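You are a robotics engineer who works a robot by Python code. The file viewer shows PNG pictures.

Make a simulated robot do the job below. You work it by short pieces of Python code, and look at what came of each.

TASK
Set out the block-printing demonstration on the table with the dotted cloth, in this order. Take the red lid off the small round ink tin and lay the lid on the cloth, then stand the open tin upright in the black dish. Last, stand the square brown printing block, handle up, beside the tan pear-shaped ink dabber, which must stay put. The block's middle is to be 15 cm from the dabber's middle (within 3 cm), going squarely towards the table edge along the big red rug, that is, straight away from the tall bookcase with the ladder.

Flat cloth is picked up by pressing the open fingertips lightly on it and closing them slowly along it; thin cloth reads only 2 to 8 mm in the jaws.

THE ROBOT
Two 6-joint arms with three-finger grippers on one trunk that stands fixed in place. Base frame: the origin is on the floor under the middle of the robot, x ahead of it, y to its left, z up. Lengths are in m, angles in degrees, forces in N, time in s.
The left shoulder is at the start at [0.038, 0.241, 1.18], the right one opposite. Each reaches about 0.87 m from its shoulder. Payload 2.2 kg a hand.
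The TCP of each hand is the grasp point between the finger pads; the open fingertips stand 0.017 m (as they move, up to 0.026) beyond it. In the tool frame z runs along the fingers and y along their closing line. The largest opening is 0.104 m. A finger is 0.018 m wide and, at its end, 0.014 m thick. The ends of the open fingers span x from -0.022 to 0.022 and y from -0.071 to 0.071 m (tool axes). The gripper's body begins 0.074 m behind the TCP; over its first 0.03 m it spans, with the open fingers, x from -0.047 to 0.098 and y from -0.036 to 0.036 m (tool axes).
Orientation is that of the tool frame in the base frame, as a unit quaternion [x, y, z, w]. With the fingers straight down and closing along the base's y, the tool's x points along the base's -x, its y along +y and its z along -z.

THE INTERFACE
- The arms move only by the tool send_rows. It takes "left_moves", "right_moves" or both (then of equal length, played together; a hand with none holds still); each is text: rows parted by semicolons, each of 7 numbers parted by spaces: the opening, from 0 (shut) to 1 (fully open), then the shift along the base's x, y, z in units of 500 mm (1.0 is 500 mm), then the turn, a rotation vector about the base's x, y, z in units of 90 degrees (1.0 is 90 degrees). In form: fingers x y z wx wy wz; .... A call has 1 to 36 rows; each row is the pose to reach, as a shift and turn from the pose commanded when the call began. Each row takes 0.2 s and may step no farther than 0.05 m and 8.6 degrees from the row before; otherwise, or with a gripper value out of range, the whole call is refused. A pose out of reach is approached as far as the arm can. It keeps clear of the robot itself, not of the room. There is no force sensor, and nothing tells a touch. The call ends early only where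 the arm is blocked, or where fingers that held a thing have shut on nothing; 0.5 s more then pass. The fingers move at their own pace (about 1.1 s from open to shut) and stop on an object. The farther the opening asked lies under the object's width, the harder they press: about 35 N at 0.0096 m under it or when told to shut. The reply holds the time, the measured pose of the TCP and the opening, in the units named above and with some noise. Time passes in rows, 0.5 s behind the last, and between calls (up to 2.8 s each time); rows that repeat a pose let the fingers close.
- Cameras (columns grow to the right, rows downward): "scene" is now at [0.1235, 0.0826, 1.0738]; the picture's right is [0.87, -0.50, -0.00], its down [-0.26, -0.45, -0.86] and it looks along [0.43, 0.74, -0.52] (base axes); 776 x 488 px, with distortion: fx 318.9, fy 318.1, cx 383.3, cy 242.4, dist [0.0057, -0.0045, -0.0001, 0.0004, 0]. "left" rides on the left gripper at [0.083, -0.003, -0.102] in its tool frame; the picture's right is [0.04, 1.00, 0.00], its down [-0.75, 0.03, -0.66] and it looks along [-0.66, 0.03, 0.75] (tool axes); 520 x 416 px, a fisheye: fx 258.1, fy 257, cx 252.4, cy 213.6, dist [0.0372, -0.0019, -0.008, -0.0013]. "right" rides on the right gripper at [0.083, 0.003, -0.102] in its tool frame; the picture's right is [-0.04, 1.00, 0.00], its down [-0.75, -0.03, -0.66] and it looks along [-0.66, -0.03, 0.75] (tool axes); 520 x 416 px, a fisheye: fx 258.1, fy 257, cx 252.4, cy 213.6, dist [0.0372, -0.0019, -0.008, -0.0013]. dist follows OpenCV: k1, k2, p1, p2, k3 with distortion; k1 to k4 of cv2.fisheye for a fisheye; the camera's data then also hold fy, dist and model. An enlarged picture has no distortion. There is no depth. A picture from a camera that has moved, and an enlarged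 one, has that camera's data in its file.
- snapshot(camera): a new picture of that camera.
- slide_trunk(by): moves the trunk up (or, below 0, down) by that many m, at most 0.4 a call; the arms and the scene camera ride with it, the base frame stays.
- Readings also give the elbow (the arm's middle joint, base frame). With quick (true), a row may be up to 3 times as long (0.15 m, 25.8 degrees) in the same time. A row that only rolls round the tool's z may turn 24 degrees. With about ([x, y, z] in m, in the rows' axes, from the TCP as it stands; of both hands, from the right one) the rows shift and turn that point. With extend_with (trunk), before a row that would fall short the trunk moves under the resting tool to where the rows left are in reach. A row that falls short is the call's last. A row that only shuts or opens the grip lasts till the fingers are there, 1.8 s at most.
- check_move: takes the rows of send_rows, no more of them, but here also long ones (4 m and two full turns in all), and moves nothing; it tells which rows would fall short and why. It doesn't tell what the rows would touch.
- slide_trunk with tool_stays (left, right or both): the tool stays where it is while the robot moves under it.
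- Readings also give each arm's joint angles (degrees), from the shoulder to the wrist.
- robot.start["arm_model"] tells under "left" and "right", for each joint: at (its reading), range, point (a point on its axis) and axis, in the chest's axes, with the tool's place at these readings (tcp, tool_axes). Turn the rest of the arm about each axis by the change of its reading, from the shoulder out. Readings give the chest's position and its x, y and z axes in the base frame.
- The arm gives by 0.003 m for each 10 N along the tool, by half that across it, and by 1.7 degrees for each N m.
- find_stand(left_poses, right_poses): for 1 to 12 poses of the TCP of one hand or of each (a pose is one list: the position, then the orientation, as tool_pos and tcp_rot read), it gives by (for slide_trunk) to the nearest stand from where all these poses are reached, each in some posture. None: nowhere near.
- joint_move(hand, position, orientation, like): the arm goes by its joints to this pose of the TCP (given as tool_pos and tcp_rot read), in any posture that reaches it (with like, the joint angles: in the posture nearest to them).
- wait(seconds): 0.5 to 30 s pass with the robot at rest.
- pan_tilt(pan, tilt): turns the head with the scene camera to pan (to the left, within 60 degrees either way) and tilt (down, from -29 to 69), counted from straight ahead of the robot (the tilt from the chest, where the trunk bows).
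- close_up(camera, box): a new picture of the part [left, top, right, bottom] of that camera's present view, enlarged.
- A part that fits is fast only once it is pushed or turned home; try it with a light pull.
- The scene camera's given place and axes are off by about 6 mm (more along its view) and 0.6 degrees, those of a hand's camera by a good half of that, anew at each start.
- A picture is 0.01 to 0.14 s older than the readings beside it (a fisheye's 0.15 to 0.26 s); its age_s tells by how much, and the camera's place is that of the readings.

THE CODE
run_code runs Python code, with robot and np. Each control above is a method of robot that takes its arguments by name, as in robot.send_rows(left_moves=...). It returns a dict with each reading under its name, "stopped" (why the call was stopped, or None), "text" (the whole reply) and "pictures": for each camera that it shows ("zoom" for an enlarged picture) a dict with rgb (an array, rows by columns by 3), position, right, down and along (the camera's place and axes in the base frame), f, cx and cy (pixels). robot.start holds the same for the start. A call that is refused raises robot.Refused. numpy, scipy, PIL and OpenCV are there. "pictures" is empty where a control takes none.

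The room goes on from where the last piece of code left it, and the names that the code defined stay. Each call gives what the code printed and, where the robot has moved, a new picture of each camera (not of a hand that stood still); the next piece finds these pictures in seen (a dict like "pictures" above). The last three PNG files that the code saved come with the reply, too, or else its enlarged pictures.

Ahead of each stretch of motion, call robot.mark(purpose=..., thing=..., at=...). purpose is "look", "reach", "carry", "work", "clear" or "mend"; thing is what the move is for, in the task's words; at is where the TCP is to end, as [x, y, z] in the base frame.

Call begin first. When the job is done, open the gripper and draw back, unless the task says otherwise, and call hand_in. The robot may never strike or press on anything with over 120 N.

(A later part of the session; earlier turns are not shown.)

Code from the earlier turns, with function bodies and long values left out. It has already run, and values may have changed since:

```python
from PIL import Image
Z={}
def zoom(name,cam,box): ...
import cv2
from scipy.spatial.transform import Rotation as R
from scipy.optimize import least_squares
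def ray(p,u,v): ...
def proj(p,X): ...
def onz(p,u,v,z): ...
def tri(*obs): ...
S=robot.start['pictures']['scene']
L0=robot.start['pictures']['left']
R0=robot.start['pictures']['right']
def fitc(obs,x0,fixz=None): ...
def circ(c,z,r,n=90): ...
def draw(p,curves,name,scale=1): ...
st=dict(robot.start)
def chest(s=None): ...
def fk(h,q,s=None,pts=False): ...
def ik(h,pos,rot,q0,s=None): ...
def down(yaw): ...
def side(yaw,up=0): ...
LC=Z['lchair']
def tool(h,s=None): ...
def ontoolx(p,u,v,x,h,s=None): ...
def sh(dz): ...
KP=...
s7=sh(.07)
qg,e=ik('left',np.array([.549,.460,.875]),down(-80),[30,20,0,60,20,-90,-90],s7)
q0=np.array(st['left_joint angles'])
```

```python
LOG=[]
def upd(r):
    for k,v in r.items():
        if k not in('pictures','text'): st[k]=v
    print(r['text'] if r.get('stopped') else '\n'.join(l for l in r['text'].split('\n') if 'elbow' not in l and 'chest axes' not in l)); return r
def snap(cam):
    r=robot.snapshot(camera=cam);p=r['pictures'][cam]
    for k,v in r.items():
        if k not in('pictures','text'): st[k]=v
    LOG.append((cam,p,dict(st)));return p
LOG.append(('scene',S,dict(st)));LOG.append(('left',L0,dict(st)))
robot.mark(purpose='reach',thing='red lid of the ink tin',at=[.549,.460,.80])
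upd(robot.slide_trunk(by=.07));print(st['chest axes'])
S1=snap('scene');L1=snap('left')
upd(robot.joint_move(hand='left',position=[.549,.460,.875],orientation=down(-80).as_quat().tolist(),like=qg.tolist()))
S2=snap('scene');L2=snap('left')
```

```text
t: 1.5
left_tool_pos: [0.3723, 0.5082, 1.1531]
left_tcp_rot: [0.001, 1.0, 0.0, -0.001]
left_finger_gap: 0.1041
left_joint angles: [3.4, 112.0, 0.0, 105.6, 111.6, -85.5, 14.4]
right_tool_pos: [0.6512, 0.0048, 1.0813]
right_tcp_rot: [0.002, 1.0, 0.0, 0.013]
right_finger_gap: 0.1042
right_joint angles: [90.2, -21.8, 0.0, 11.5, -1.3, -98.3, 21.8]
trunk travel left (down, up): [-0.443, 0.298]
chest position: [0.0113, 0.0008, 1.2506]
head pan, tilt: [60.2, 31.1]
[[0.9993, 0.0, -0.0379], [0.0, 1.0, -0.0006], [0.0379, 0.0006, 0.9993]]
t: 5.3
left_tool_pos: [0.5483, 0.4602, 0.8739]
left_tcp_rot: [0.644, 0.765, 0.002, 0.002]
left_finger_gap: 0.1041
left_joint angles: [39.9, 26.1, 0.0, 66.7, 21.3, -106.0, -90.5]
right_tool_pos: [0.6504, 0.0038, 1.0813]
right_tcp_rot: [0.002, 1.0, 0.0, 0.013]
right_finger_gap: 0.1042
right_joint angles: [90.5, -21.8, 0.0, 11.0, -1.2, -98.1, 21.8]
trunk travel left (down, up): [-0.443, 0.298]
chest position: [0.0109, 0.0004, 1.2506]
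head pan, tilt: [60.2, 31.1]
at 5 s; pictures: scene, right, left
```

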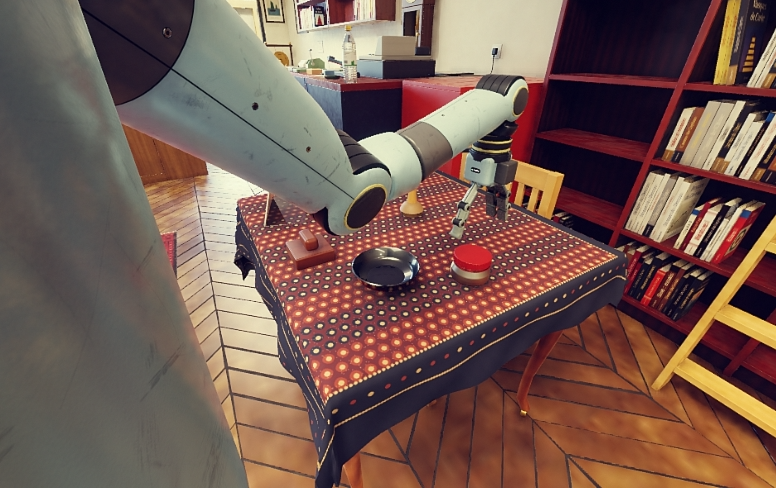

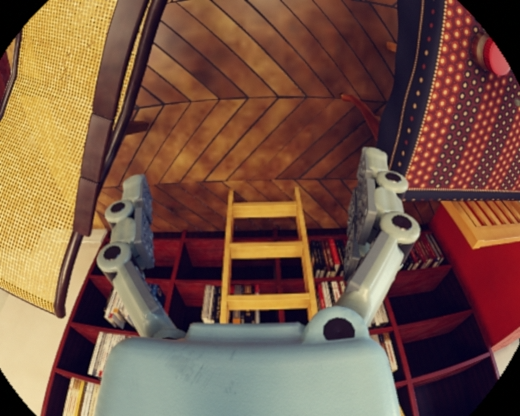

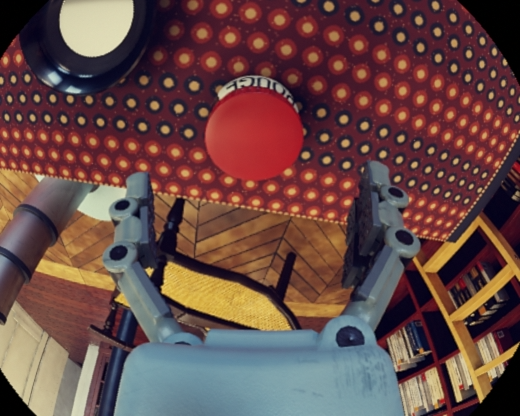

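```python
ZS={}
def zoom(name,cam,box):
    r=robot.close_up(camera=cam,box=box); p=r['pictures']['zoom']; Z[name]=p; ZS[name]=dict(st); return p
zoom('l2','left',[185,60,325,200]);zoom('g2','scene',[425,140,535,295])
def lidedge(p,c,r0,r1,n=72):
    im=cv2.GaussianBlur(p['rgb'].astype(np.float32),(0,0),1.0);out=[]
    from scipy.ndimage import map_coordinates as mc
    for a in np.linspace(0,2*np.pi,n,endpoint=False):
        rs=np.linspace(r0,r1,80);X=np.stack([c[0]+rs*np.cos(a),c[1]+rs*np.sin(a),np.full(80,c[2])],1)
        uv=proj(p,X);col=np.stack([mc(im[...,k],[uv[:,1],uv[:,0]],order=1) for k in range(3)],1)
        d=np.linalg.norm(col-np.median(col[:8],0),axis=1);i=np.argmax(d>32)
        if i>0: out.append(uv[i])
    return np.array(out)
E2=lidedge(Z['l2'],[.549,.460,.79],.028,.046)
E0=lidedge(Z['ltin'],[.552,.460,.79],.028,.046)
Es=lidedge(Z['tin'],[.548,.462,.79],.028,.046)
def fitz(p,E,z):
    X=np.array([onz(p,u,v,z) for u,v in E])[:,:2]
    s=least_squares(lambda x:np.hypot(*(X-x[:2]).T)-x[2],[*X.mean(0),.037],loss='cauchy',f_scale=.0004);return s.x,np.median(np.abs(s.fun)).round(5)
for z in(.786,.79,.794):
    print(z,fitz(Z['l2'],E2,z),fitz(Z['ltin'],E0,z),fitz(Z['tin'],Es,z))
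for cam,p,s in LOG:
    if cam=='left':
        P,Rr=tool('left',s);print(Rr.inv().apply(p['position']-P),Rr.inv().apply(p['along']),Rr.inv().apply(p['right']))
```

```text
0.786 (array([0.551 , 0.4545, 0.0393]), np.float64(0.0002)) (array([0.5549, 0.4589, 0.038 ]), np.float64(0.00035)) (array([0.5542, 0.4672, 0.0375]), np.float64(0.00029))
0.79 (array([0.5506, 0.4563, 0.0385]), np.float64(0.0002)) (array([0.5522, 0.4593, 0.0376]), np.float64(0.00034)) (array([0.5482, 0.4619, 0.037 ]), np.float64(0.00029))
0.794 (array([0.5501, 0.4581, 0.0376]), np.float64(0.00019)) (array([0.5496, 0.4598, 0.0372]), np.float64(0.00034)) (array([0.5422, 0.4566, 0.0365]), np.float64(0.00028))
[ 0.0832 -0.004  -0.1019] [-0.6551  0.0254  0.7551] [0.0392 0.9992 0.0005]
[ 0.0834 -0.0036 -0.1017] [-0.6569  0.0259  0.7536] [0.0402 0.9991 0.0008]
[ 0.0817 -0.0036 -0.1023] [-0.6563  0.0259  0.7541] [0.0407 0.9992 0.0012]
at 5 s; pictures: 027_zoom.png, 028_zoom.png
```

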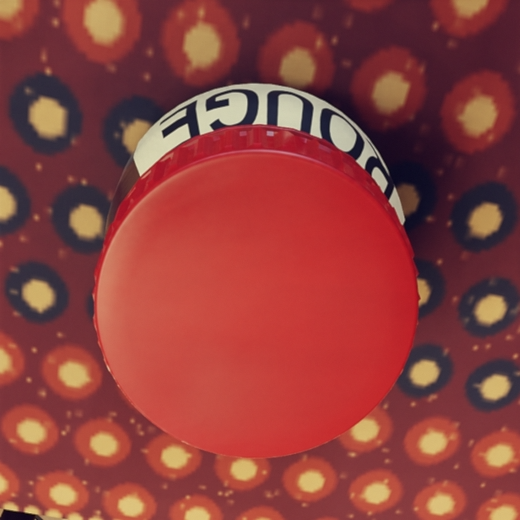

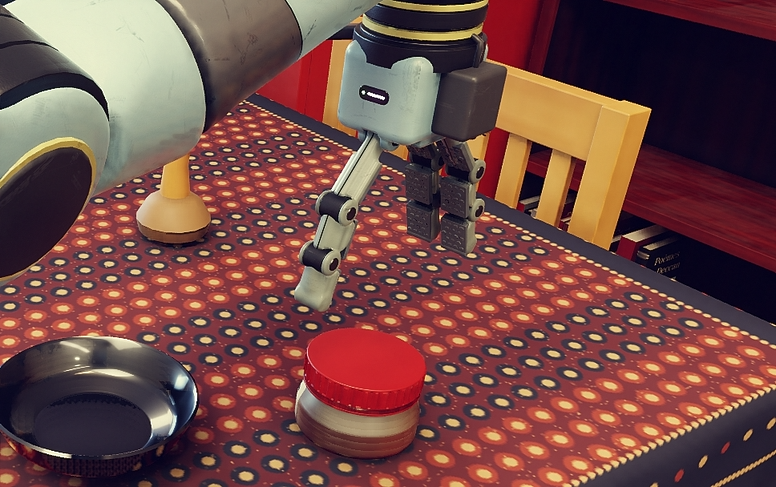

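```python
from scipy.spatial import cKDTree
from scipy import ndimage as ndi
X0,Y0,RES=.19,.35,.001
def ortho(p,z=.737,w=700,h=700):
    gx,gy=np.meshgrid(X0+np.arange(w)*RES,Y0+np.arange(h)*RES)
    P=np.stack([gx.ravel(),gy.ravel(),np.full(gx.size,z)],1)
    uv=proj(p,P).astype(np.float32)
    d=P-p['position'];bad=(d@p['along'])/np.linalg.norm(d,axis=1)<.45
    uv[bad]=-10
    return cv2.remap(p['rgb'],uv[:,0].reshape(h,w),uv[:,1].reshape(h,w),cv2.INTER_CUBIC)
def dots(p,z=.737):
    o=ortho(p,z).astype(np.float32);g=o[...,1]
    dog=cv2.GaussianBlur(g,(0,0),2.5)-cv2.GaussianBlur(g,(0,0),6)
    mx=(dog==ndi.maximum_filter(dog,13))&(dog>15)
    out=[]
    yy,xx=np.mgrid[-14:15,-14:15];rr=np.hypot(xx,yy)
    for y,x in zip(*np.nonzero(mx)):
        if min(x,y)<15 or max(x,y)>684: continue
        w=g[y-14:y+15,x-14:x+15];ring=w[(rr>9)&(rr<14)];c=w[rr<2].mean()
        if ring.max()>.72*c or o[y-14:y+15,x-14:x+15].sum(2).min()<3: continue
        dx=(dog[y,x+1]-dog[y,x-1])/2/(2*dog[y,x]-dog[y,x+1]-dog[y,x-1]);dy=(dog[y+1,x]-dog[y-1,x])/2/(2*dog[y,x]-dog[y+1,x]-dog[y-1,x])
        out.append([X0+(x+dx)*RES,Y0+(y+dy)*RES,z])
    out=np.array(out);d=out-p['position'];M=np.array([p['right'],p['down'],p['along']])
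    return out,(d/np.linalg.norm(d,axis=1)[:,None])@np.linalg.inv(M)
CAL={'left':np.zeros(6),'scene':np.zeros(6),'right':np.zeros(6)}
def corr(p,x):
    M=np.array([p['right'],p['down'],p['along']]).T;q=dict(p)
    q['position']=p['position']+M@x[:3];M2=M@R.from_rotvec(x[3:]).as_matrix()
    q['right'],q['down'],q['along']=M2.T;return q
def hit(p,dc,z):
    d=dc@np.array([p['right'],p['down'],p['along']]);return p['position']+d*((z-p['position'][2])/d[:,2])[:,None]
DOT={}
def calib(views,zt0=.737):
    for i,(c,p) in enumerate(views):
        if id(p) not in DOT: DOT[id(p)]=dots(p)
    n=len(views)
    x=np.r_[CAL['left'],CAL['scene'],zt0,np.zeros(6*n)]
    def pts(x): return [hit(corr(p,(x[:6] if c=='left' else x[6:12])+x[13+6*i:19+6*i]),DOT[id(p)][1],x[12]) for i,(c,p) in enumerate(views)]
    for thr in(.009,.005,.0025):
        P=pts(x);pairs=[]
        for i in range(n):
            for j in range(i):
                d,k=cKDTree(P[j]).query(P[i]);m=np.nonzero(d<thr)[0];pairs.append((i,j,m,k[m]))
        def res(x):
            P=pts(x);r=[((P[i][a]-P[j][b])[:,:2]/.001).ravel() for i,j,a,b in pairs]
            r=np.concatenate(r);r=np.sign(r)*np.sqrt(np.log1p(r*r))
            return np.r_[r,x[:3]/.0025,x[3:6]/.005,x[6:9]/.005,x[9:12]/.008,(x[13:].reshape(n,6)/[.0006,.0006,.0006,.0015,.0015,.0015]).ravel()]
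        o=least_squares(res,x,x_scale=.001);x=o.x
    print([(i,j,len(a)) for i,j,a,b in pairs],'med',np.median(np.abs(o.fun)))
    sd=np.sqrt(np.diag(np.linalg.inv(o.jac.T@o.jac)))
    print('left',x[:6],sd[:6]);print('scene',x[6:12],sd[6:12]);print('zt',x[12],sd[12])
    CAL['left']=x[:6];CAL['scene']=x[6:12];return x
VW=[('left',L0),('left',L1),('left',L2),('scene',S),('scene',S1)]
xc=calib(VW)
for z in(.786,.79,.794):
    print(z,fitz(corr(Z['l2'],CAL['left']),E2,z),fitz(corr(Z['ltin'],CAL['left']),E0,z),fitz(corr(Z['tin'],CAL['scene']),Es,z))
Image.fromarray(np.hstack([ortho(corr(L1,CAL['left']),xc[12]),ortho(corr(S1,CAL['scene']),xc[12])])[::-1]).save('o.png')
```

```text
[(1, 0, 514), (2, 0, 148), (2, 1, 150), (3, 0, 453), (3, 1, 466), (3, 2, 141), (4, 0, 478), (4, 1, 491), (4, 2, 144), (4, 3, 555)] med 0.17957679950926536
left [-0.0016 -0.0004  0.0014 -0.0031  0.0003  0.0001] [0.0008 0.0016 0.0018 0.0009 0.0026 0.0029]
scene [ 0.0017 -0.0025 -0.0065  0.0002  0.0019 -0.0012] [0.0018 0.0021 0.0017 0.0011 0.0034 0.0022]
zt 0.7412781863882731 0.00250168591634556
0.786 (array([0.5497, 0.4534, 0.0391]), np.float64(0.00022)) (array([0.5565, 0.4576, 0.038 ]), np.float64(0.00031)) (array([0.5635, 0.4701, 0.0383]), np.float64(0.00023))
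0.79 (array([0.5492, 0.4552, 0.0383]), np.float64(0.00022)) (array([0.5539, 0.458 , 0.0376]), np.float64(0.00031)) (array([0.5575, 0.4648, 0.0378]), np.float64(0.00023))
0.794 (array([0.5488, 0.4571, 0.0374]), np.float64(0.00022)) (array([0.5512, 0.4585, 0.0372]), np.float64(0.0003)) (array([0.5515, 0.4594, 0.0373]), np.float64(0.00022))
at 5 s; pictures: o.png
```

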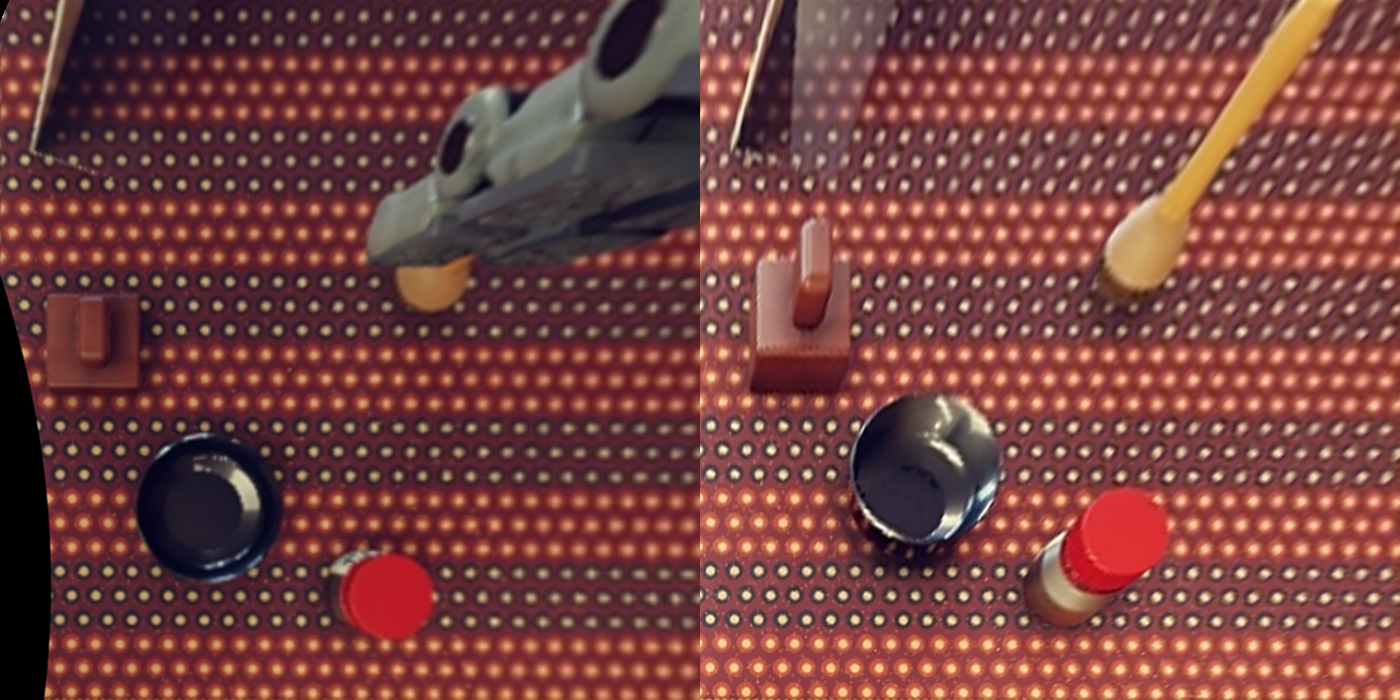

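```python
def C(n):
    p=Z[n];cam='scene' if p['rgb'].shape[1]==776 else ('left' if np.linalg.norm(p['position']-ZS.get(n,robot.start)['left_tool_pos'])<.135 and not n.startswith('r') else 'right')
    return corr(p,CAL[cam])
zoom('f2','scene',[440,175,520,245]);zoom('lf1','left',[80,160,220,350]);zoom('lf2','left',[310,145,440,350])
P,Rr=tool('left')
def T(pts): return P+Rr.apply(np.array(pts,float))
def ringx(x,y,z,r): 
    a=np.linspace(0,2*np.pi,20);return T(np.stack([0*a+x,y+r*np.cos(a),z+r*np.sin(a)],1))
def fing(sg):
    return [T([[-.009,-.062,.017],[.009,-.062,.017]]),T([[-.022,.062,.017],[.022,.062,.017]]),ringx(sg*.009,-.0656,-.011,.003),ringx(sg*.009,-.0562,-.0404,.003),ringx(sg*.022,.0656,-.011,.003),ringx(sg*.022,.0562,-.0404,.003)]
draw(C('f2'),fing(-1),'a.png');draw(C('lf1'),fing(1),'b.png');draw(C('lf2'),fing(1),'c.png')
```

```text
at 5 s; pictures: a.png, b.png, c.png
```

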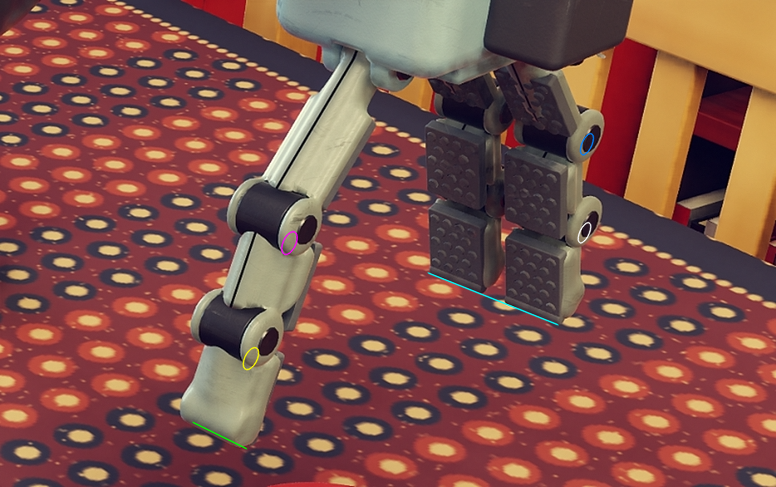

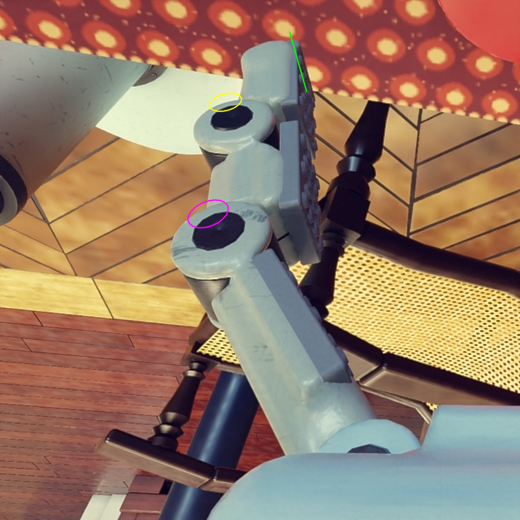

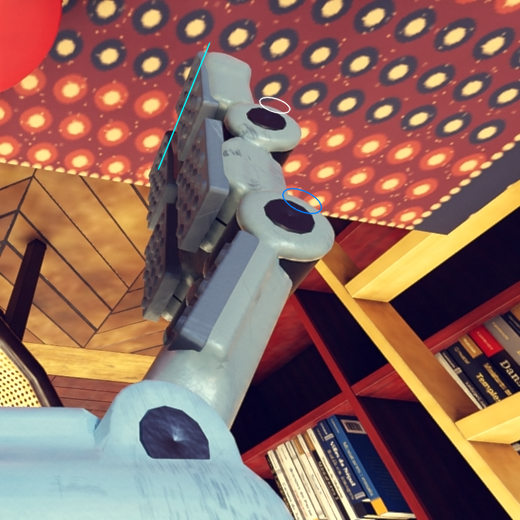

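```python
PINS=[('f2',(269,342),'t2-'),('f2',(308,230),'t1-'),('f2',(590,223),'f2-'),('f2',(592,138),'f1-'),('lf1',(233,116),'t2+'),('lf1',(218,231),'t1+'),('lf2',(266,118),'f2+'),('lf2',(290,215),'f1+'),
      ('f2',(557,319),'fe-'),('f2',(429,270),'fe+'),('lf2',(202,52),'fe+'),('lf1',(300,42),'te+')]
PT=tool('left')
def pinpos(g,k):
    sx=1 if k[2]=='+' else -1;sy=1 if k[0]=='f' else -1;xo=.013 if k[0]=='f' else 0
    if k[1]=='e': return np.array([sx*(xo+.0085),sy*g[5],g[6]])
    y,z=(g[1],g[2]) if k[1]=='2' else (g[3],g[4])
    return np.array([sx*(xo+g[0]),sy*y,z])
def calib(views,zt0=.741,x=None):
    for i,(c,p) in enumerate(views):
        if id(p) not in DOT: DOT[id(p)]=dots(p)
    n=len(views)
    x=np.r_[CAL['left'],CAL['scene'],zt0,np.zeros(6*n),.011,.064,-.013,.055,-.042,.061,.017]
    def cx(x,i): return (x[:6] if views[i][0]=='left' else x[6:12])+x[13+6*i:19+6*i]
    def pts(x): return [hit(corr(p,cx(x,i)),DOT[id(p)][1],x[12]) for i,(c,p) in enumerate(views)]
    for thr in(.005,.0025):
        P=pts(x);pairs=[]
        for i in range(n):
            for j in range(i):
                d,k=cKDTree(P[j]).query(P[i]);m=np.nonzero(d<thr)[0];pairs.append((i,j,m,k[m]))
        def pinres(x):
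            g=x[-7:];r=[]
            for nme,uv,k in PINS:
                if nme=='f2':
                    p=corr(Z[nme],cx(x,5));X=PT[0]+PT[1].apply(pinpos(g,k))
                else:
                    p=dict(Z[nme]);p['position']=np.array([.083,-.0034,-.102]);p['right'],p['down'],p['along']=[PT[1].inv().apply(p[a]) for a in('right','down','along')];p=corr(p,x[:6]);X=pinpos(g,k)
                o,d=ray(p,*uv);r.append(np.cross(X-o,d)/(.0008 if nme=='f2' else .0003))
            return np.concatenate(r)
        def res(x):
            P=pts(x);r=[((P[i][a]-P[j][b])[:,:2]/.001).ravel() for i,j,a,b in pairs]
            r=np.concatenate(r);r=np.sign(r)*np.sqrt(np.log1p(r*r))
            return np.r_[r,x[:3]/.0025,x[3:6]/.005,x[6:9]/.005,x[9:12]/.008,(x[13:-7].reshape(n,6)/[.0006,.0006,.0006,.0015,.0015,.0015]).ravel(),pinres(x),(x[-1]-.0165)/.0007]
        o=least_squares(res,x,x_scale=.001);x=o.x
    print('med',np.median(np.abs(o.fun)),'pins',np.abs(pinres(x)).max())
    sd=np.sqrt(np.diag(np.linalg.inv(o.jac.T@o.jac)))
    print('left',x[:6],sd[:6]);print('scene',x[6:12],sd[6:12]);print('zt',x[12],sd[12]);print('geom',x[-7:])
    CAL['left']=x[:6];CAL['scene']=x[6:12];return x
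VW=[('left',L0),('left',L1),('left',L2),('scene',S),('scene',S1),('scene',S2)]
xc=calib(VW)
for z in(.79,.794,.798):
    print(z,fitz(corr(Z['l2'],CAL['left']+xc[25:31]),E2,z),fitz(corr(Z['ltin'],CAL['left']+xc[13:19]),E0,z),fitz(corr(Z['tin'],CAL['scene']+xc[31:37]),Es,z))
print(Z['l2']['position'],L2['position'],st['left_tool_pos'])
```

```text
med 0.16410250759909098 pins 1.2337681014534576
left [-0.0019 -0.0011  0.0018 -0.0032  0.0014 -0.0015] [0.0002 0.0005 0.0009 0.0009 0.0015 0.0014]
scene [ 0.0022 -0.002  -0.0055  0.0002  0.0001 -0.0022] [0.0012 0.0008 0.0013 0.0009 0.0018 0.0013]
zt 0.7409952821169671 0.0008985335682471673
geom [ 0.0105  0.062  -0.0145  0.0529 -0.0428  0.0598  0.0164]
0.79 (array([0.5485, 0.4551, 0.0384]), np.float64(0.00023)) (array([0.5531, 0.4589, 0.0375]), np.float64(0.00031)) (array([0.5568, 0.4653, 0.0378]), np.float64(0.00023))
0.794 (array([0.5481, 0.457 , 0.0375]), np.float64(0.00023)) (array([0.5504, 0.4594, 0.0371]), np.float64(0.0003)) (array([0.5508, 0.46  , 0.0372]), np.float64(0.00022))
0.798 (array([0.5476, 0.4588, 0.0367]), np.float64(0.00023)) (array([0.5478, 0.4598, 0.0367]), np.float64(0.0003)) (array([0.5448, 0.4546, 0.0367]), np.float64(0.00022))
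[0.5303 0.54   0.9761] [0.5303 0.54   0.9761] [0.5483, 0.4602, 0.8739]
at 5 s; pictures: none, as the robot has not moved
```

```python
from scipy.interpolate import PchipInterpolator
CMD={'left':[np.array([.549,.460,.875]),down(-80),1.0],'right':[*tool('right'),1.0]}
def rows(h,poses):
    p0,r0,_=CMD[h];out=[];prev=np.zeros(3)
    for p,r,g in poses:
        w=(r*r0.inv()).as_rotvec();n=np.linalg.norm(w)
        if n>1e-9:
            w=min([w/n*(n+2*np.pi*k) for k in(-1,0,1)],key=lambda a:np.linalg.norm(a-prev))
        prev=w
        out.append(' '.join('%.5f'%v for v in [g,*((np.array(p)-p0)/.5),*(w/(np.pi/2))]))
    return '; '.join(out)
def ease(n,a=.25):
    t=np.arange(1,n+1)/n;v=1/(1-a)
    return np.where(t<a,v*t*t/(2*a),np.where(t>1-a,1-v*(1-t)**2/(2*a),v*(t-a/2)))
def line(A,B,n,a=.25):
    w=(B[1]*A[1].inv()).as_rotvec()
    return [[A[0]+(np.array(B[0])-A[0])*s,R.from_rotvec(w*s)*A[1],A[2]+(B[2]-A[2])*s] for s in ease(n,a)]
def go(left=None,right=None,check=False,**kw):
    a={}
    if left: a['left_moves']=rows('left',left)
    if right: a['right_moves']=rows('right',right)
    if check: print(robot.check_move(**a)['text']);return
    r=robot.send_rows(**a,**kw);upd(r)
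    for h,ps in(('left',left),('right',right)):
        if ps:
            CMD[h]=[np.array(ps[-1][0],float),ps[-1][1],ps[-1][2]]
            P,Q=tool(h);print(h,'err',P-CMD[h][0],np.degrees((Q*CMD[h][1].inv()).as_rotvec()).round(2))
    return r
robot.mark(purpose='reach',thing='red lid of the ink tin',at=[.549,.4585,.805])
r=go(left=line(CMD['left'],[np.array([.549,.4585,.805]),down(-80),.92],5))
L3=snap('left');zoom('g3','scene',[430,205,520,292]);zoom('l3','left',[140,110,390,310])
```

```text
t: 6.7
left_tool_pos: [0.5489, 0.4602, 0.8034]
left_tcp_rot: [0.642, 0.766, -0.002, -0.003]
left_finger_gap: 0.0954
left_joint angles: [38.8, 23.6, 0.0, 56.5, 18.8, -95.5, -92.9]
right_tool_pos: [0.6505, 0.0038, 1.0813]
right_tcp_rot: [0.002, 1.0, 0.0, 0.013]
right_finger_gap: 0.1042
right_joint angles: [90.5, -21.8, 0.0, 11.1, -1.2, -98.1, 21.8]
left joints allow a turn about the tool's z of: [80.0, -260.0]
trunk travel left (down, up): [-0.443, 0.298]
chest position: [0.011, 0.0003, 1.2506]
head pan, tilt: [60.2, 31.1]
left err [-0.0001  0.0017 -0.0016] [0.05 0.41 0.07]
at 7 s; pictures: scene, left, 034_zoom.png, 035_zoom.png
```

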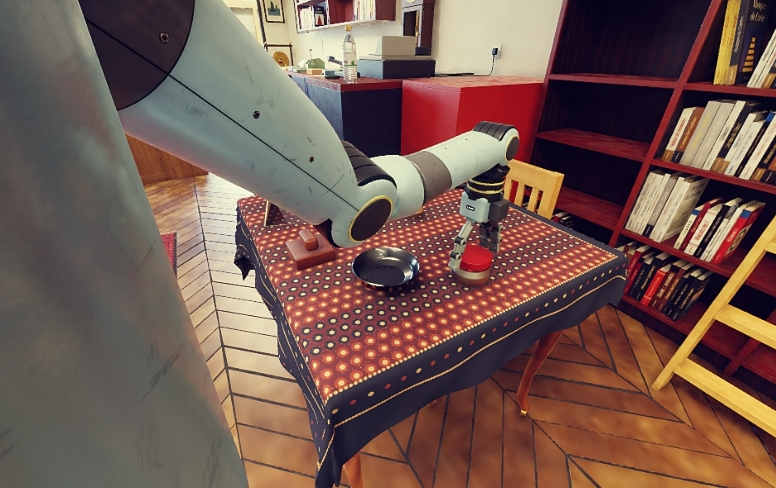

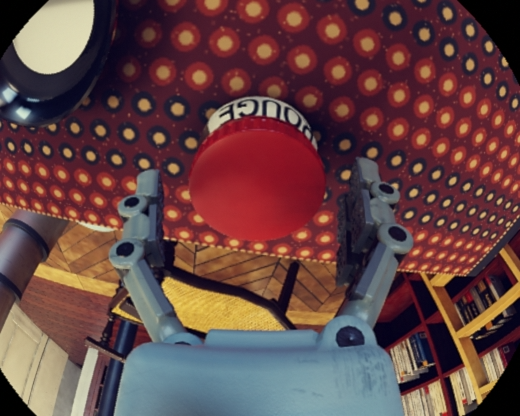

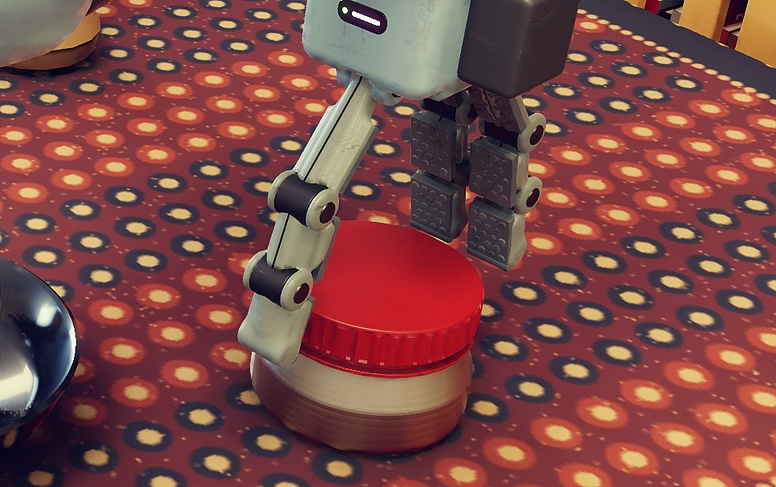

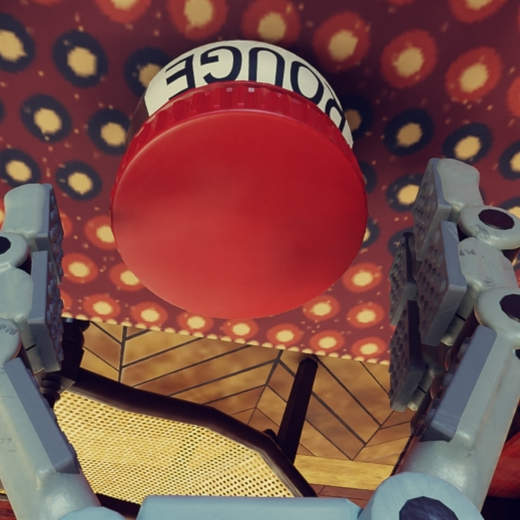

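```python
M0=[PT[1].inv().apply(Z['lf1'][a]) for a in('right','down','along')]
def intool(p):
    q=dict(p);q['position']=np.array([.083,-.0034,-.102]);q['right'],q['down'],q['along']=M0;return corr(q,CAL['left'])
E3=[(111,215),(122,172),(160,131),(200,115),(240,110),(290,118),(330,140),(360,180),(367,215),(355,258),(310,300),(240,318),(170,302),(125,260)]
for z in(.006,.008,.010): print(z,fitz(intool(Z['l3']),E3,z))
t3=intool(L3);t2=intool(L2)
for n,uv2,uv3,x in[('t2',(122,204),(131,201),.0105),('t1',(117,253),(124,249),.0105),('f2',(394,193),(386,188),.0235),('f1',(404,237),(398,233),.0235),('base',(348,336),(348,336),.026)]:
    o=[]
    for p,uv in((t2,uv2),(t3,uv3)):
        a,d=ray(p,*uv);o.append(a+d*(x-a[0])/d[0])
    print(n,*o)
print(st['left_tool_pos'],fk('left',st['left_joint angles'])[0])
```

```text
0.006 (array([0.0034, 0.0007, 0.0353]), np.float64(8e-05))
0.008 (array([0.0019, 0.0008, 0.036 ]), np.float64(8e-05))
0.01 (array([0.0004, 0.0009, 0.0366]), np.float64(8e-05))
t2 [ 0.0105 -0.0629 -0.0139] [ 0.0105 -0.059  -0.0115]
t1 [ 0.0105 -0.0536 -0.043 ] [ 0.0105 -0.0514 -0.0407]
f2 [ 0.0235  0.0603 -0.0153] [ 0.0235  0.0576 -0.0118]
f1 [ 0.0235  0.0522 -0.0427] [ 0.0235  0.0504 -0.0406]
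base [ 0.026   0.0198 -0.0783] [ 0.026   0.0198 -0.0783]
[0.5489, 0.4602, 0.8034] [0.5499 0.4585 0.8045]
at 7 s; pictures: none, as the robot has not moved
```

```python
p,q,_=CMD['left']
r=go(left=[[p,q,.78],[p,q,.68],[p,q,0.0]])
zoom('l4','left',[140,110,390,310])
assert .06<st['left_finger_gap']<.085
robot.mark(purpose='work',thing='red lid of the ink tin',at=[.549,.4585,.835])
r=go(left=line(CMD['left'],[p+[0,0,.03],q,0.],4))
zoom('g5','scene',[430,195,520,292]);zoom('l5','left',[140,110,390,310])
```

```text
t: 8.1
left_tool_pos: [0.549, 0.4601, 0.805]
left_tcp_rot: [0.643, 0.766, -0.001, 0.002]
left_finger_gap: 0.0724
left_joint angles: [38.6, 23.9, 0.0, 56.8, 19.4, -95.4, -92.9]
right_tool_pos: [0.6504, 0.0034, 1.0813]
right_tcp_rot: [0.002, 1.0, 0.0, 0.013]
right_finger_gap: 0.1042
right_joint angles: [90.5, -21.8, 0.0, 11.0, -1.2, -98.1, 21.8]
left joints allow a turn about the tool's z of: [80.0, -260.0]
trunk travel left (down, up): [-0.443, 0.298]
chest position: [0.0108, -0.0003, 1.2513]
head pan, tilt: [60.2, 31.1]
left err [0.     0.0016 0.    ] [-0.24 -0.1  -0.02]
t: 9.4
left_tool_pos: [0.5482, 0.4588, 0.8357]
left_tcp_rot: [0.643, 0.766, -0.002, 0.001]
left_finger_gap: 0.0724
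left_joint angles: [38.9, 24.8, 0.0, 61.7, 20.3, -100.5, -91.7]
right_tool_pos: [0.6507, 0.0039, 1.0812]
right_tcp_rot: [0.002, 1.0, 0.0, 0.013]
right_finger_gap: 0.1042
right_joint angles: [90.5, -21.8, 0.0, 10.9, -1.2, -98.1, 21.8]
left joints allow a turn about the tool's z of: [80.0, -260.0]
trunk travel left (down, up): [-0.443, 0.298]
chest position: [0.0093, 0.0004, 1.251]
head pan, tilt: [60.2, 31.1]
left err [-0.0008  0.0003  0.0007] [-0.25  0.06 -0.02]
at 9 s; pictures: scene, left, 038_zoom.png, 040_zoom.png, 041_zoom.png
```

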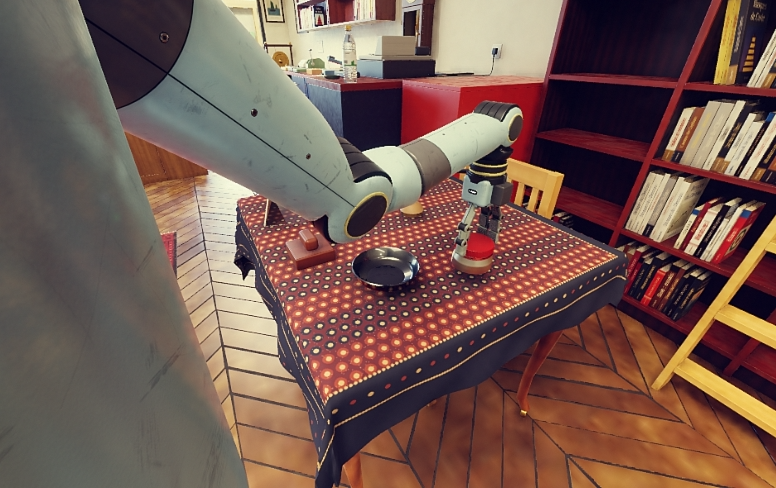

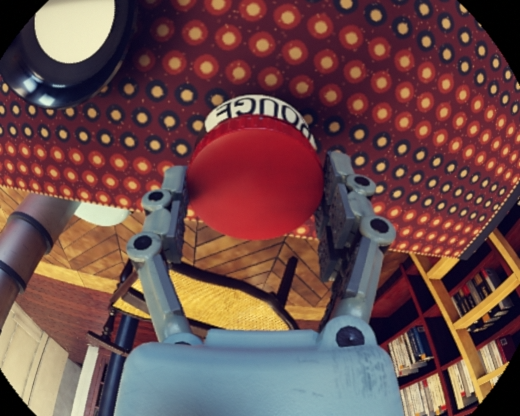

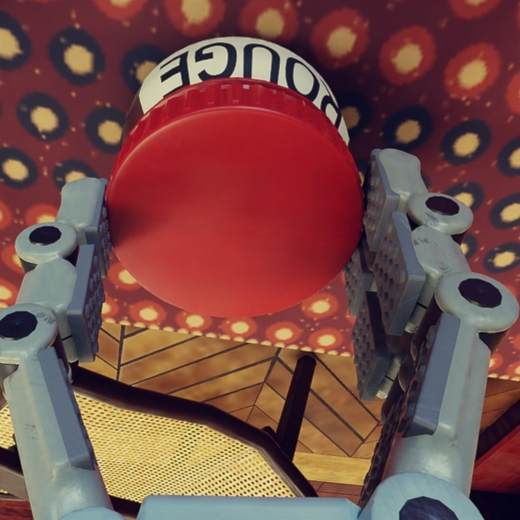

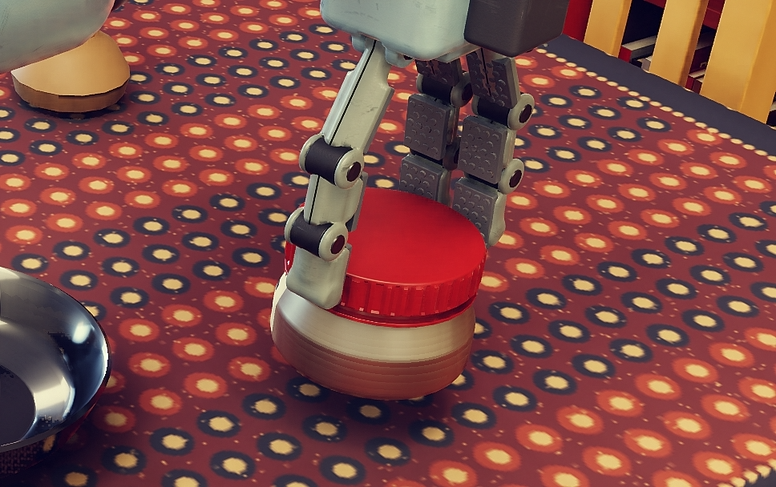

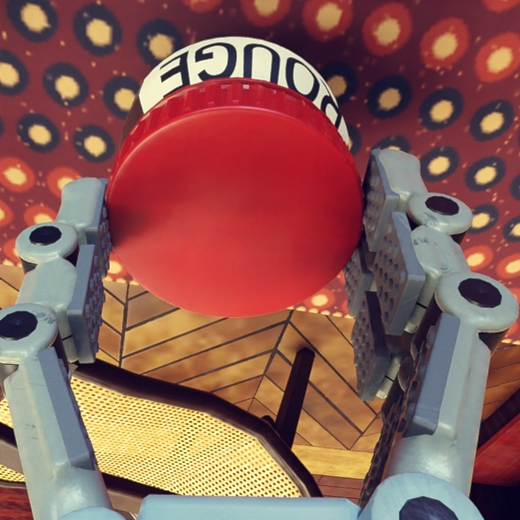

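```python
zoom('g6','scene',[442,225,506,280])
pc=C('g6')
E5=[(108,212),(119,170),(157,128),(197,111),(237,107),(287,115),(327,138),(356,178),(363,213),(351,256),(306,298),(236,317),(167,300),(122,258)]
for z in(.010,.011): print(z,fitz(intool(Z['l5']),E5,z))
pt=corr(Z['tin'],CAL['scene']+xc[31:37])
c=fitz(pt,Es,.795)[0];print(c)
prof=[(.795,.037),(.782,.0375),(.777,.0365),(.762,.0395),(.75,.0395),(.741,.036)]
draw(pt,[circ(c,z,r) for z,r in prof],'a.png',1.5)
# silhouette radius by height
for u,v in[(215,200),(213,222),(200,248),(193,280),(191,305),(194,330),(203,352),(533,260),(534,290),(533,318),(528,342),(522,372),(510,390)]:
    o,d=ray(pt,u,v);t=((c[:2]-o[:2])@d[:2])/(d[:2]@d[:2]);X=o+t*d;print((u,v),round(X[2],4),round(np.hypot(*(X[:2]-c[:2])),4))
Image.fromarray(pc['rgb']).save('b.png')
```

```text
0.01 (array([ 0.0012, -0.0001,  0.0364]), np.float64(8e-05))
0.011 (array([ 0.0005, -0.0001,  0.0368]), np.float64(8e-05))
[0.5493 0.4586 0.0371]
(215, 200) 0.7759 0.0377
(213, 222) 0.7698 0.0375
(200, 248) 0.7622 0.0397
(193, 280) 0.753 0.0404
(191, 305) 0.7458 0.04
(194, 330) 0.7386 0.0385
(203, 352) 0.7325 0.0356
(533, 260) 0.7728 0.0371
(534, 290) 0.765 0.0387
(533, 318) 0.7575 0.0398
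(528, 342) 0.7508 0.0399
(522, 372) 0.7422 0.04
(510, 390) 0.7365 0.0381
at 9 s; pictures: a.png, b.png
```

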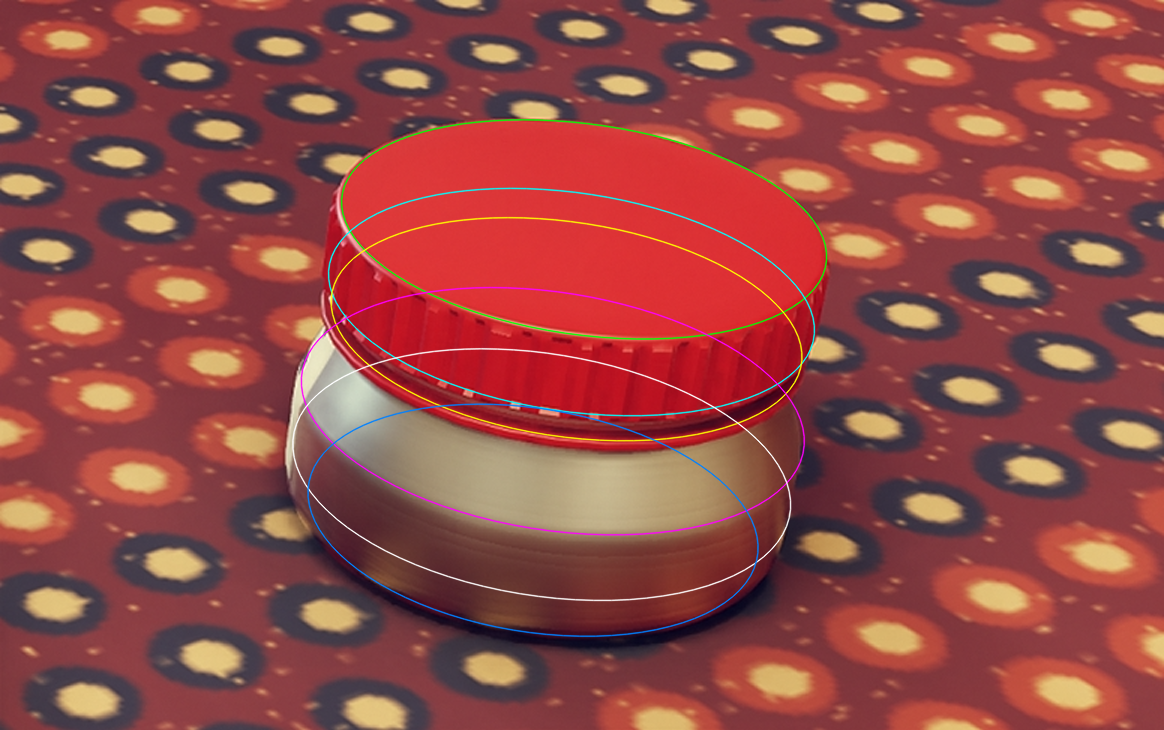

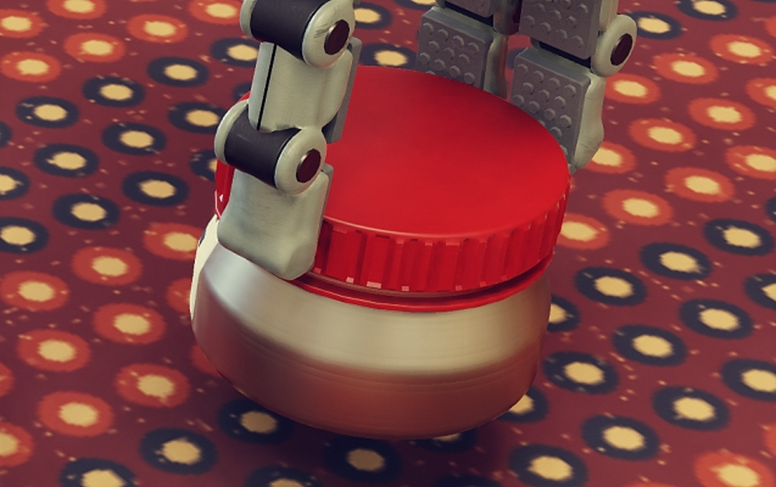

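```python
H=np.array([.55,.115,.86]);YAW=60
RQ=side(YAW);dz_=RQ.as_matrix()[:,2]
RP=H+[0,0,-.053]-.011*dz_
print(RP)
for z in(0,.03,.05): print('L',ik('left',H+[0,0,z],down(-165),[40,-15,0,70,-13,-105,-160]))
q0=np.array(st['right_joint angles'])
for g in([25,-17,0,50,88,-52,-115],[25,-17,0,50,-92,52,65]):
    qr,e=ik('right',RP,RQ,g);print(qr,e)
    for t in np.linspace(0,1,7):
        p,r,P=fk('right',q0+(qr-q0)*t,None,True);print('  ',round(t,2),p,'z',r.as_matrix()[:,2].round(2),'x',r.as_matrix()[:,0].round(2),'elbow',P[3].round(2),'wrist',P[5].round(2))
o,d=ray(LC,170,285);print('post top',o+d*(-.19-o[1])/d[1]);print([onz(LC,*uv,.62) for uv in[(120,240),(167,260),(168,338)]])
robot.mark(purpose='look',thing='place where the right hand holds the ink tin',at=st['left_tool_pos'])
r=upd(robot.pan_tilt(pan=22,tilt=36))
```

```text
[0.5445 0.1055 0.807 ]
L (array([  37. ,  -15.9,    0. ,   73.6,  -13.7, -109. , -160.3]), 0.0)
L (array([  38.6,  -16.4,    0. ,   76.4,  -14.3, -113.3, -160.9]), 0.0)
L (array([  39.5,  -16.9,    0. ,   78. ,  -15.1, -115. , -161.3]), 0.0045)
[  20.3  -16.5    0.    49.4   90.7  -51.8 -117. ] 0.0
   0.0 [0.6482 0.0037 1.0811] z [ 0.02 -0.   -1.  ] x [-1.    0.   -0.02] elbow [ 0.35 -0.11  1.27] wrist [0.64 0.   1.29]
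   0.17 [0.6369 0.0623 1.0021] z [-0.04  0.33 -0.94] x [-0.93 -0.36 -0.08] elbow [ 0.35 -0.12  1.21] wrist [ 0.65 -0.01  1.2 ]
   0.33 [0.6186 0.1109 0.9452] z [-0.07  0.62 -0.78] x [-0.78 -0.53 -0.35] elbow [ 0.33 -0.12  1.14] wrist [ 0.63 -0.02  1.11]
   0.5 [0.5999 0.1422 0.9052] z [-0.02  0.83 -0.56] x [-0.6  -0.46 -0.65] elbow [ 0.31 -0.13  1.08] wrist [ 0.61 -0.03  1.02]
   0.67 [0.5833 0.1518 0.874 ] z [ 0.1   0.94 -0.32] x [-0.41 -0.25 -0.87] elbow [ 0.27 -0.13  1.03] wrist [ 0.56 -0.05  0.94]
   0.83 [0.5666 0.1386 0.8433] z [ 0.28  0.95 -0.12] x [-0.2  -0.06 -0.98] elbow [ 0.22 -0.14  0.98] wrist [ 0.51 -0.06  0.87]
   1.0 [0.5448 0.1052 0.8071] z [0.5  0.87 0.  ] x [ 0. -0. -1.] elbow [ 0.16 -0.14  0.95] wrist [ 0.44 -0.08  0.81]
[ 20.3 -16.5   0.   49.3 -89.3  51.8  63. ] 0.0
   0.0 [0.6482 0.0037 1.0811] z [ 0.02 -0.   -1.  ] x [-1.    0.   -0.02] elbow [ 0.35 -0.11  1.27] wrist [0.64 0.   1.29]
   0.17 [ 0.7326 -0.0176  1.0089] z [ 0.41 -0.05 -0.91] x [-0.9   0.12 -0.41] elbow [ 0.35 -0.12  1.21] wrist [ 0.65 -0.01  1.2 ]
   0.33 [ 0.7864 -0.0324  0.9651] z [ 0.72 -0.06 -0.69] x [-0.68  0.13 -0.72] elbow [ 0.33 -0.12  1.14] wrist [ 0.63 -0.02  1.11]
   0.5 [ 0.7989 -0.0246  0.9376] z [ 0.91  0.04 -0.41] x [-0.41  0.07 -0.91] elbow [ 0.31 -0.13  1.08] wrist [ 0.61 -0.03  1.02]
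   0.67 [0.7636 0.0103 0.9089] z [ 0.95  0.28 -0.15] x [-0.16  0.01 -0.99] elbow [ 0.27 -0.13  1.03] wrist [ 0.56 -0.05  0.94]
   0.83 [0.6779 0.0613 0.8654] z [ 0.81  0.59 -0.01] x [-0.02 -0.   -1.  ] elbow [ 0.22 -0.14  0.98] wrist [ 0.51 -0.06  0.87]
   1.0 [0.5444 0.1053 0.8066] z [ 0.5   0.87 -0.  ] x [-0. -0. -1.] elbow [ 0.16 -0.14  0.95] wrist [ 0.44 -0.08  0.81]
post top [ 0.3743 -0.19    0.5255]
[array([ 0.2885, -0.1322,  0.62  ]), array([ 0.3172, -0.0615,  0.62  ]), array([ 0.4812, -0.1897,  0.62  ])]
t: 10.8
left_tool_pos: [0.5484, 0.4585, 0.8357]
left_tcp_rot: [0.643, 0.766, -0.001, 0.001]
left_finger_gap: 0.0724
left_joint angles: [38.9, 24.8, 0.0, 61.7, 20.2, -100.4, -91.7]
right_tool_pos: [0.6507, 0.0039, 1.0812]
right_tcp_rot: [0.002, 1.0, 0.0, 0.013]
right_finger_gap: 0.1042
right_joint angles: [90.5, -21.8, 0.0, 10.9, -1.2, -98.1, 21.8]
trunk travel left (down, up): [-0.443, 0.298]
chest position: [0.0092, 0.0003, 1.251]
head pan, tilt: [22.0, 36.0]
at 11 s; pictures: scene
```

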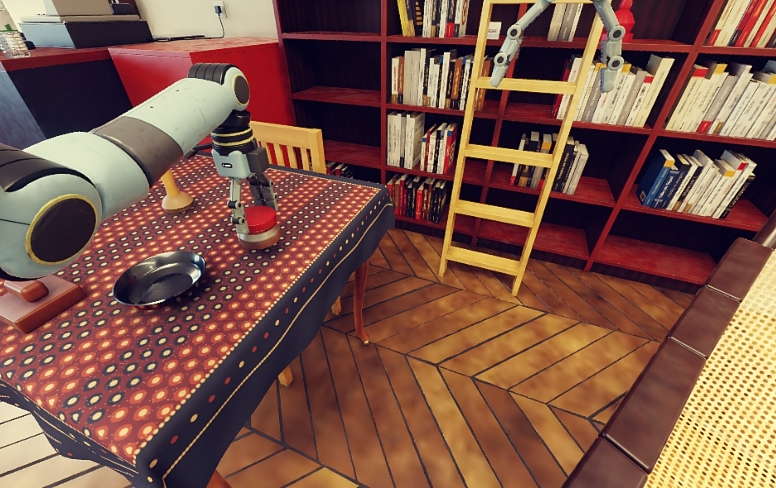

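```python
S3=snap('scene');R1=snap('right');s3=corr(S3,CAL['scene'])
for a,b in[((668,338),(114,121)),((707,285),(101,183)),((740,238),(92,234))]: print(tri((s3,*a),(R1,*b)))
print(tri((s3,603,433),(corr(LC,CAL['left']),168,338)))
def spline(ts,vals,n,a=.25):
    return PchipInterpolator(ts,np.array(vals,float))(ease(n,a))
def bez(pts,n,a=.25):
    pts=np.array(pts,float);u=np.linspace(0,1,400)
    from scipy.special import comb
    k=len(pts)-1;Cv=sum(comb(k,i)*(u**i*(1-u)**(k-i))[:,None]*pts[i] for i in range(k+1))
    s=np.r_[0,np.cumsum(np.linalg.norm(np.diff(Cv,axis=0),axis=1))];s/=s[-1]
    return np.stack([np.interp(ease(n,a),s,Cv[:,j]) for j in range(3)],1)
H=np.array([.555,.115,.855]);RP=H+[0,0,-.053]-.011*dz_
qr,e=ik('right',RP,RQ,[25,-17,0,50,88,-52,-115]);print(qr,e)
CMD['right']=[*tool('right'),1.0]
q0=np.array(st['right_joint angles'])
N=24;NR=18
p0f,r0f=fk('right',q0);p1f,r1f=fk('right',qr)
RPs=[]
for s in ease(NR,.2):
    q=q0+(qr-q0)*s;q[3]+=14*np.sin(np.pi*s)
    p,r=fk('right',q);RPs.append([p+(1-s)*(CMD['right'][0]-p0f)+s*(RP-p1f),r,1.0])
RPs[-1]=[RP,RQ,1.0];RPs+=[RPs[-1]]*(N-NR)
pl=bez([CMD['left'][0],[.55,.36,.868],H+.13*dz_+[0,0,.012],H+[0,0,.0]],N,.3)
LPs=[[p,down(-80-85*s),0.] for p,s in zip(pl,ease(N,.3))]
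for a,b in zip(LPs,RPs): print(a[0],b[0],b[1].inv().apply(a[0]-b[0]))
go(left=LPs,right=RPs,check=True)
```

```text
(array([ 0.7649, -0.3569,  0.5936]), [0.0011, 0.0011])
(array([ 0.9325, -0.4529,  0.6295]), [0.0048, 0.0048])
(array([ 1.0974, -0.5475,  0.6786]), [0.0053, 0.0053])
(array([ 0.4883, -0.1964,  0.6164]), [0.0028, 0.0028])
[  22.2  -16.1    0.    45.6   92.9  -51.7 -119.5] 0.0
[0.549  0.4571 0.8355] [0.6516 0.0079 1.0784] [0.0996 0.4463 0.2495]
[0.5491 0.4529 0.8368] [0.6541 0.0197 1.0705] [0.0737 0.4201 0.2672]
[0.5495 0.446  0.839 ] [0.6576 0.0386 1.0592] [0.0407 0.3737 0.2912]
[0.5503 0.4361 0.8418] [0.6605 0.0626 1.0466] [0.0145 0.3089 0.313 ]
[0.5517 0.4235 0.845 ] [0.6614 0.0848 1.036 ] [0.0072 0.2442 0.3217]
[0.5541 0.4079 0.8485] [0.6601 0.1034 1.0268] [0.0149 0.1883 0.3164]
[0.5574 0.3895 0.852 ] [0.6566 0.1182 1.0178] [0.0311 0.1437 0.2988]
[0.5615 0.3692 0.8552] [0.6513 0.1293 1.0077] [0.0492 0.1112 0.2721]
[0.5659 0.3487 0.8577] [0.6443 0.1368 0.9955] [0.0638 0.0899 0.2406]
[0.5701 0.3281 0.8597] [0.636  0.141  0.9804] [0.0715 0.0765 0.2073]
[0.5741 0.3075 0.8611] [0.6265 0.1421 0.9618] [0.0706 0.0678 0.1751]
[0.5776 0.2867 0.8621] [0.6158 0.1403 0.9392] [0.0606 0.0609 0.1465]
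[0.5803 0.2658 0.8626] [0.6036 0.1359 0.9125] [0.0421 0.0536 0.1236]
[0.5821 0.2449 0.8626] [0.5896 0.1289 0.8817] [0.0163 0.0448 0.1076]
[0.5826 0.2238 0.8623] [0.5741 0.1201 0.849 ] [-0.0137  0.0343  0.0981]
[0.5817 0.2028 0.8616] [0.5611 0.1124 0.8234] [-0.0381  0.0234  0.0897]
[0.579  0.1819 0.8605] [0.5525 0.1073 0.8074] [-0.0531  0.0136  0.0781]
[0.5749 0.1634 0.8593] [0.5495 0.1055 0.802 ] [-0.0573  0.0069  0.0629]
[0.5702 0.1481 0.8581] [0.5495 0.1055 0.802 ] [-0.0561  0.0034  0.0472]
[0.5654 0.1358 0.8571] [0.5495 0.1055 0.802 ] [-0.0551  0.0014  0.0343]
[0.5612 0.1266 0.8562] [0.5495 0.1055 0.802 ] [-0.0542  0.0004  0.0241]
[0.5578 0.1201 0.8555] [0.5495 0.1055 0.802 ] [-0.0535  0.0001  0.0168]
[0.5557 0.1163 0.8551] [0.5495 0.1055 0.802 ] [-0.0531  0.      0.0125]
[0.555 0.115 0.855] [0.5495 0.1055 0.802 ] [-0.053  0.     0.011]
left hand would fall short: row 16, 22, 23, 24 (row 16: the arm would meet the other arm; short by 0.014 m and 3.0 degrees; the last pose is in reach with the trunk moved by 0.1 m; with extend_with the robot looks for a place from which the rows are in reach)
right hand would fall short: row 10, 11, 12, 13, 14, 15, 16 (row 10: the arm would meet the robot's body; short by 0.018 m and 8.0 degrees; no clear posture reaches the last pose from here; with extend_with the robot looks for a place from which the rows are in reach)
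at 11 s; pictures: scene
```

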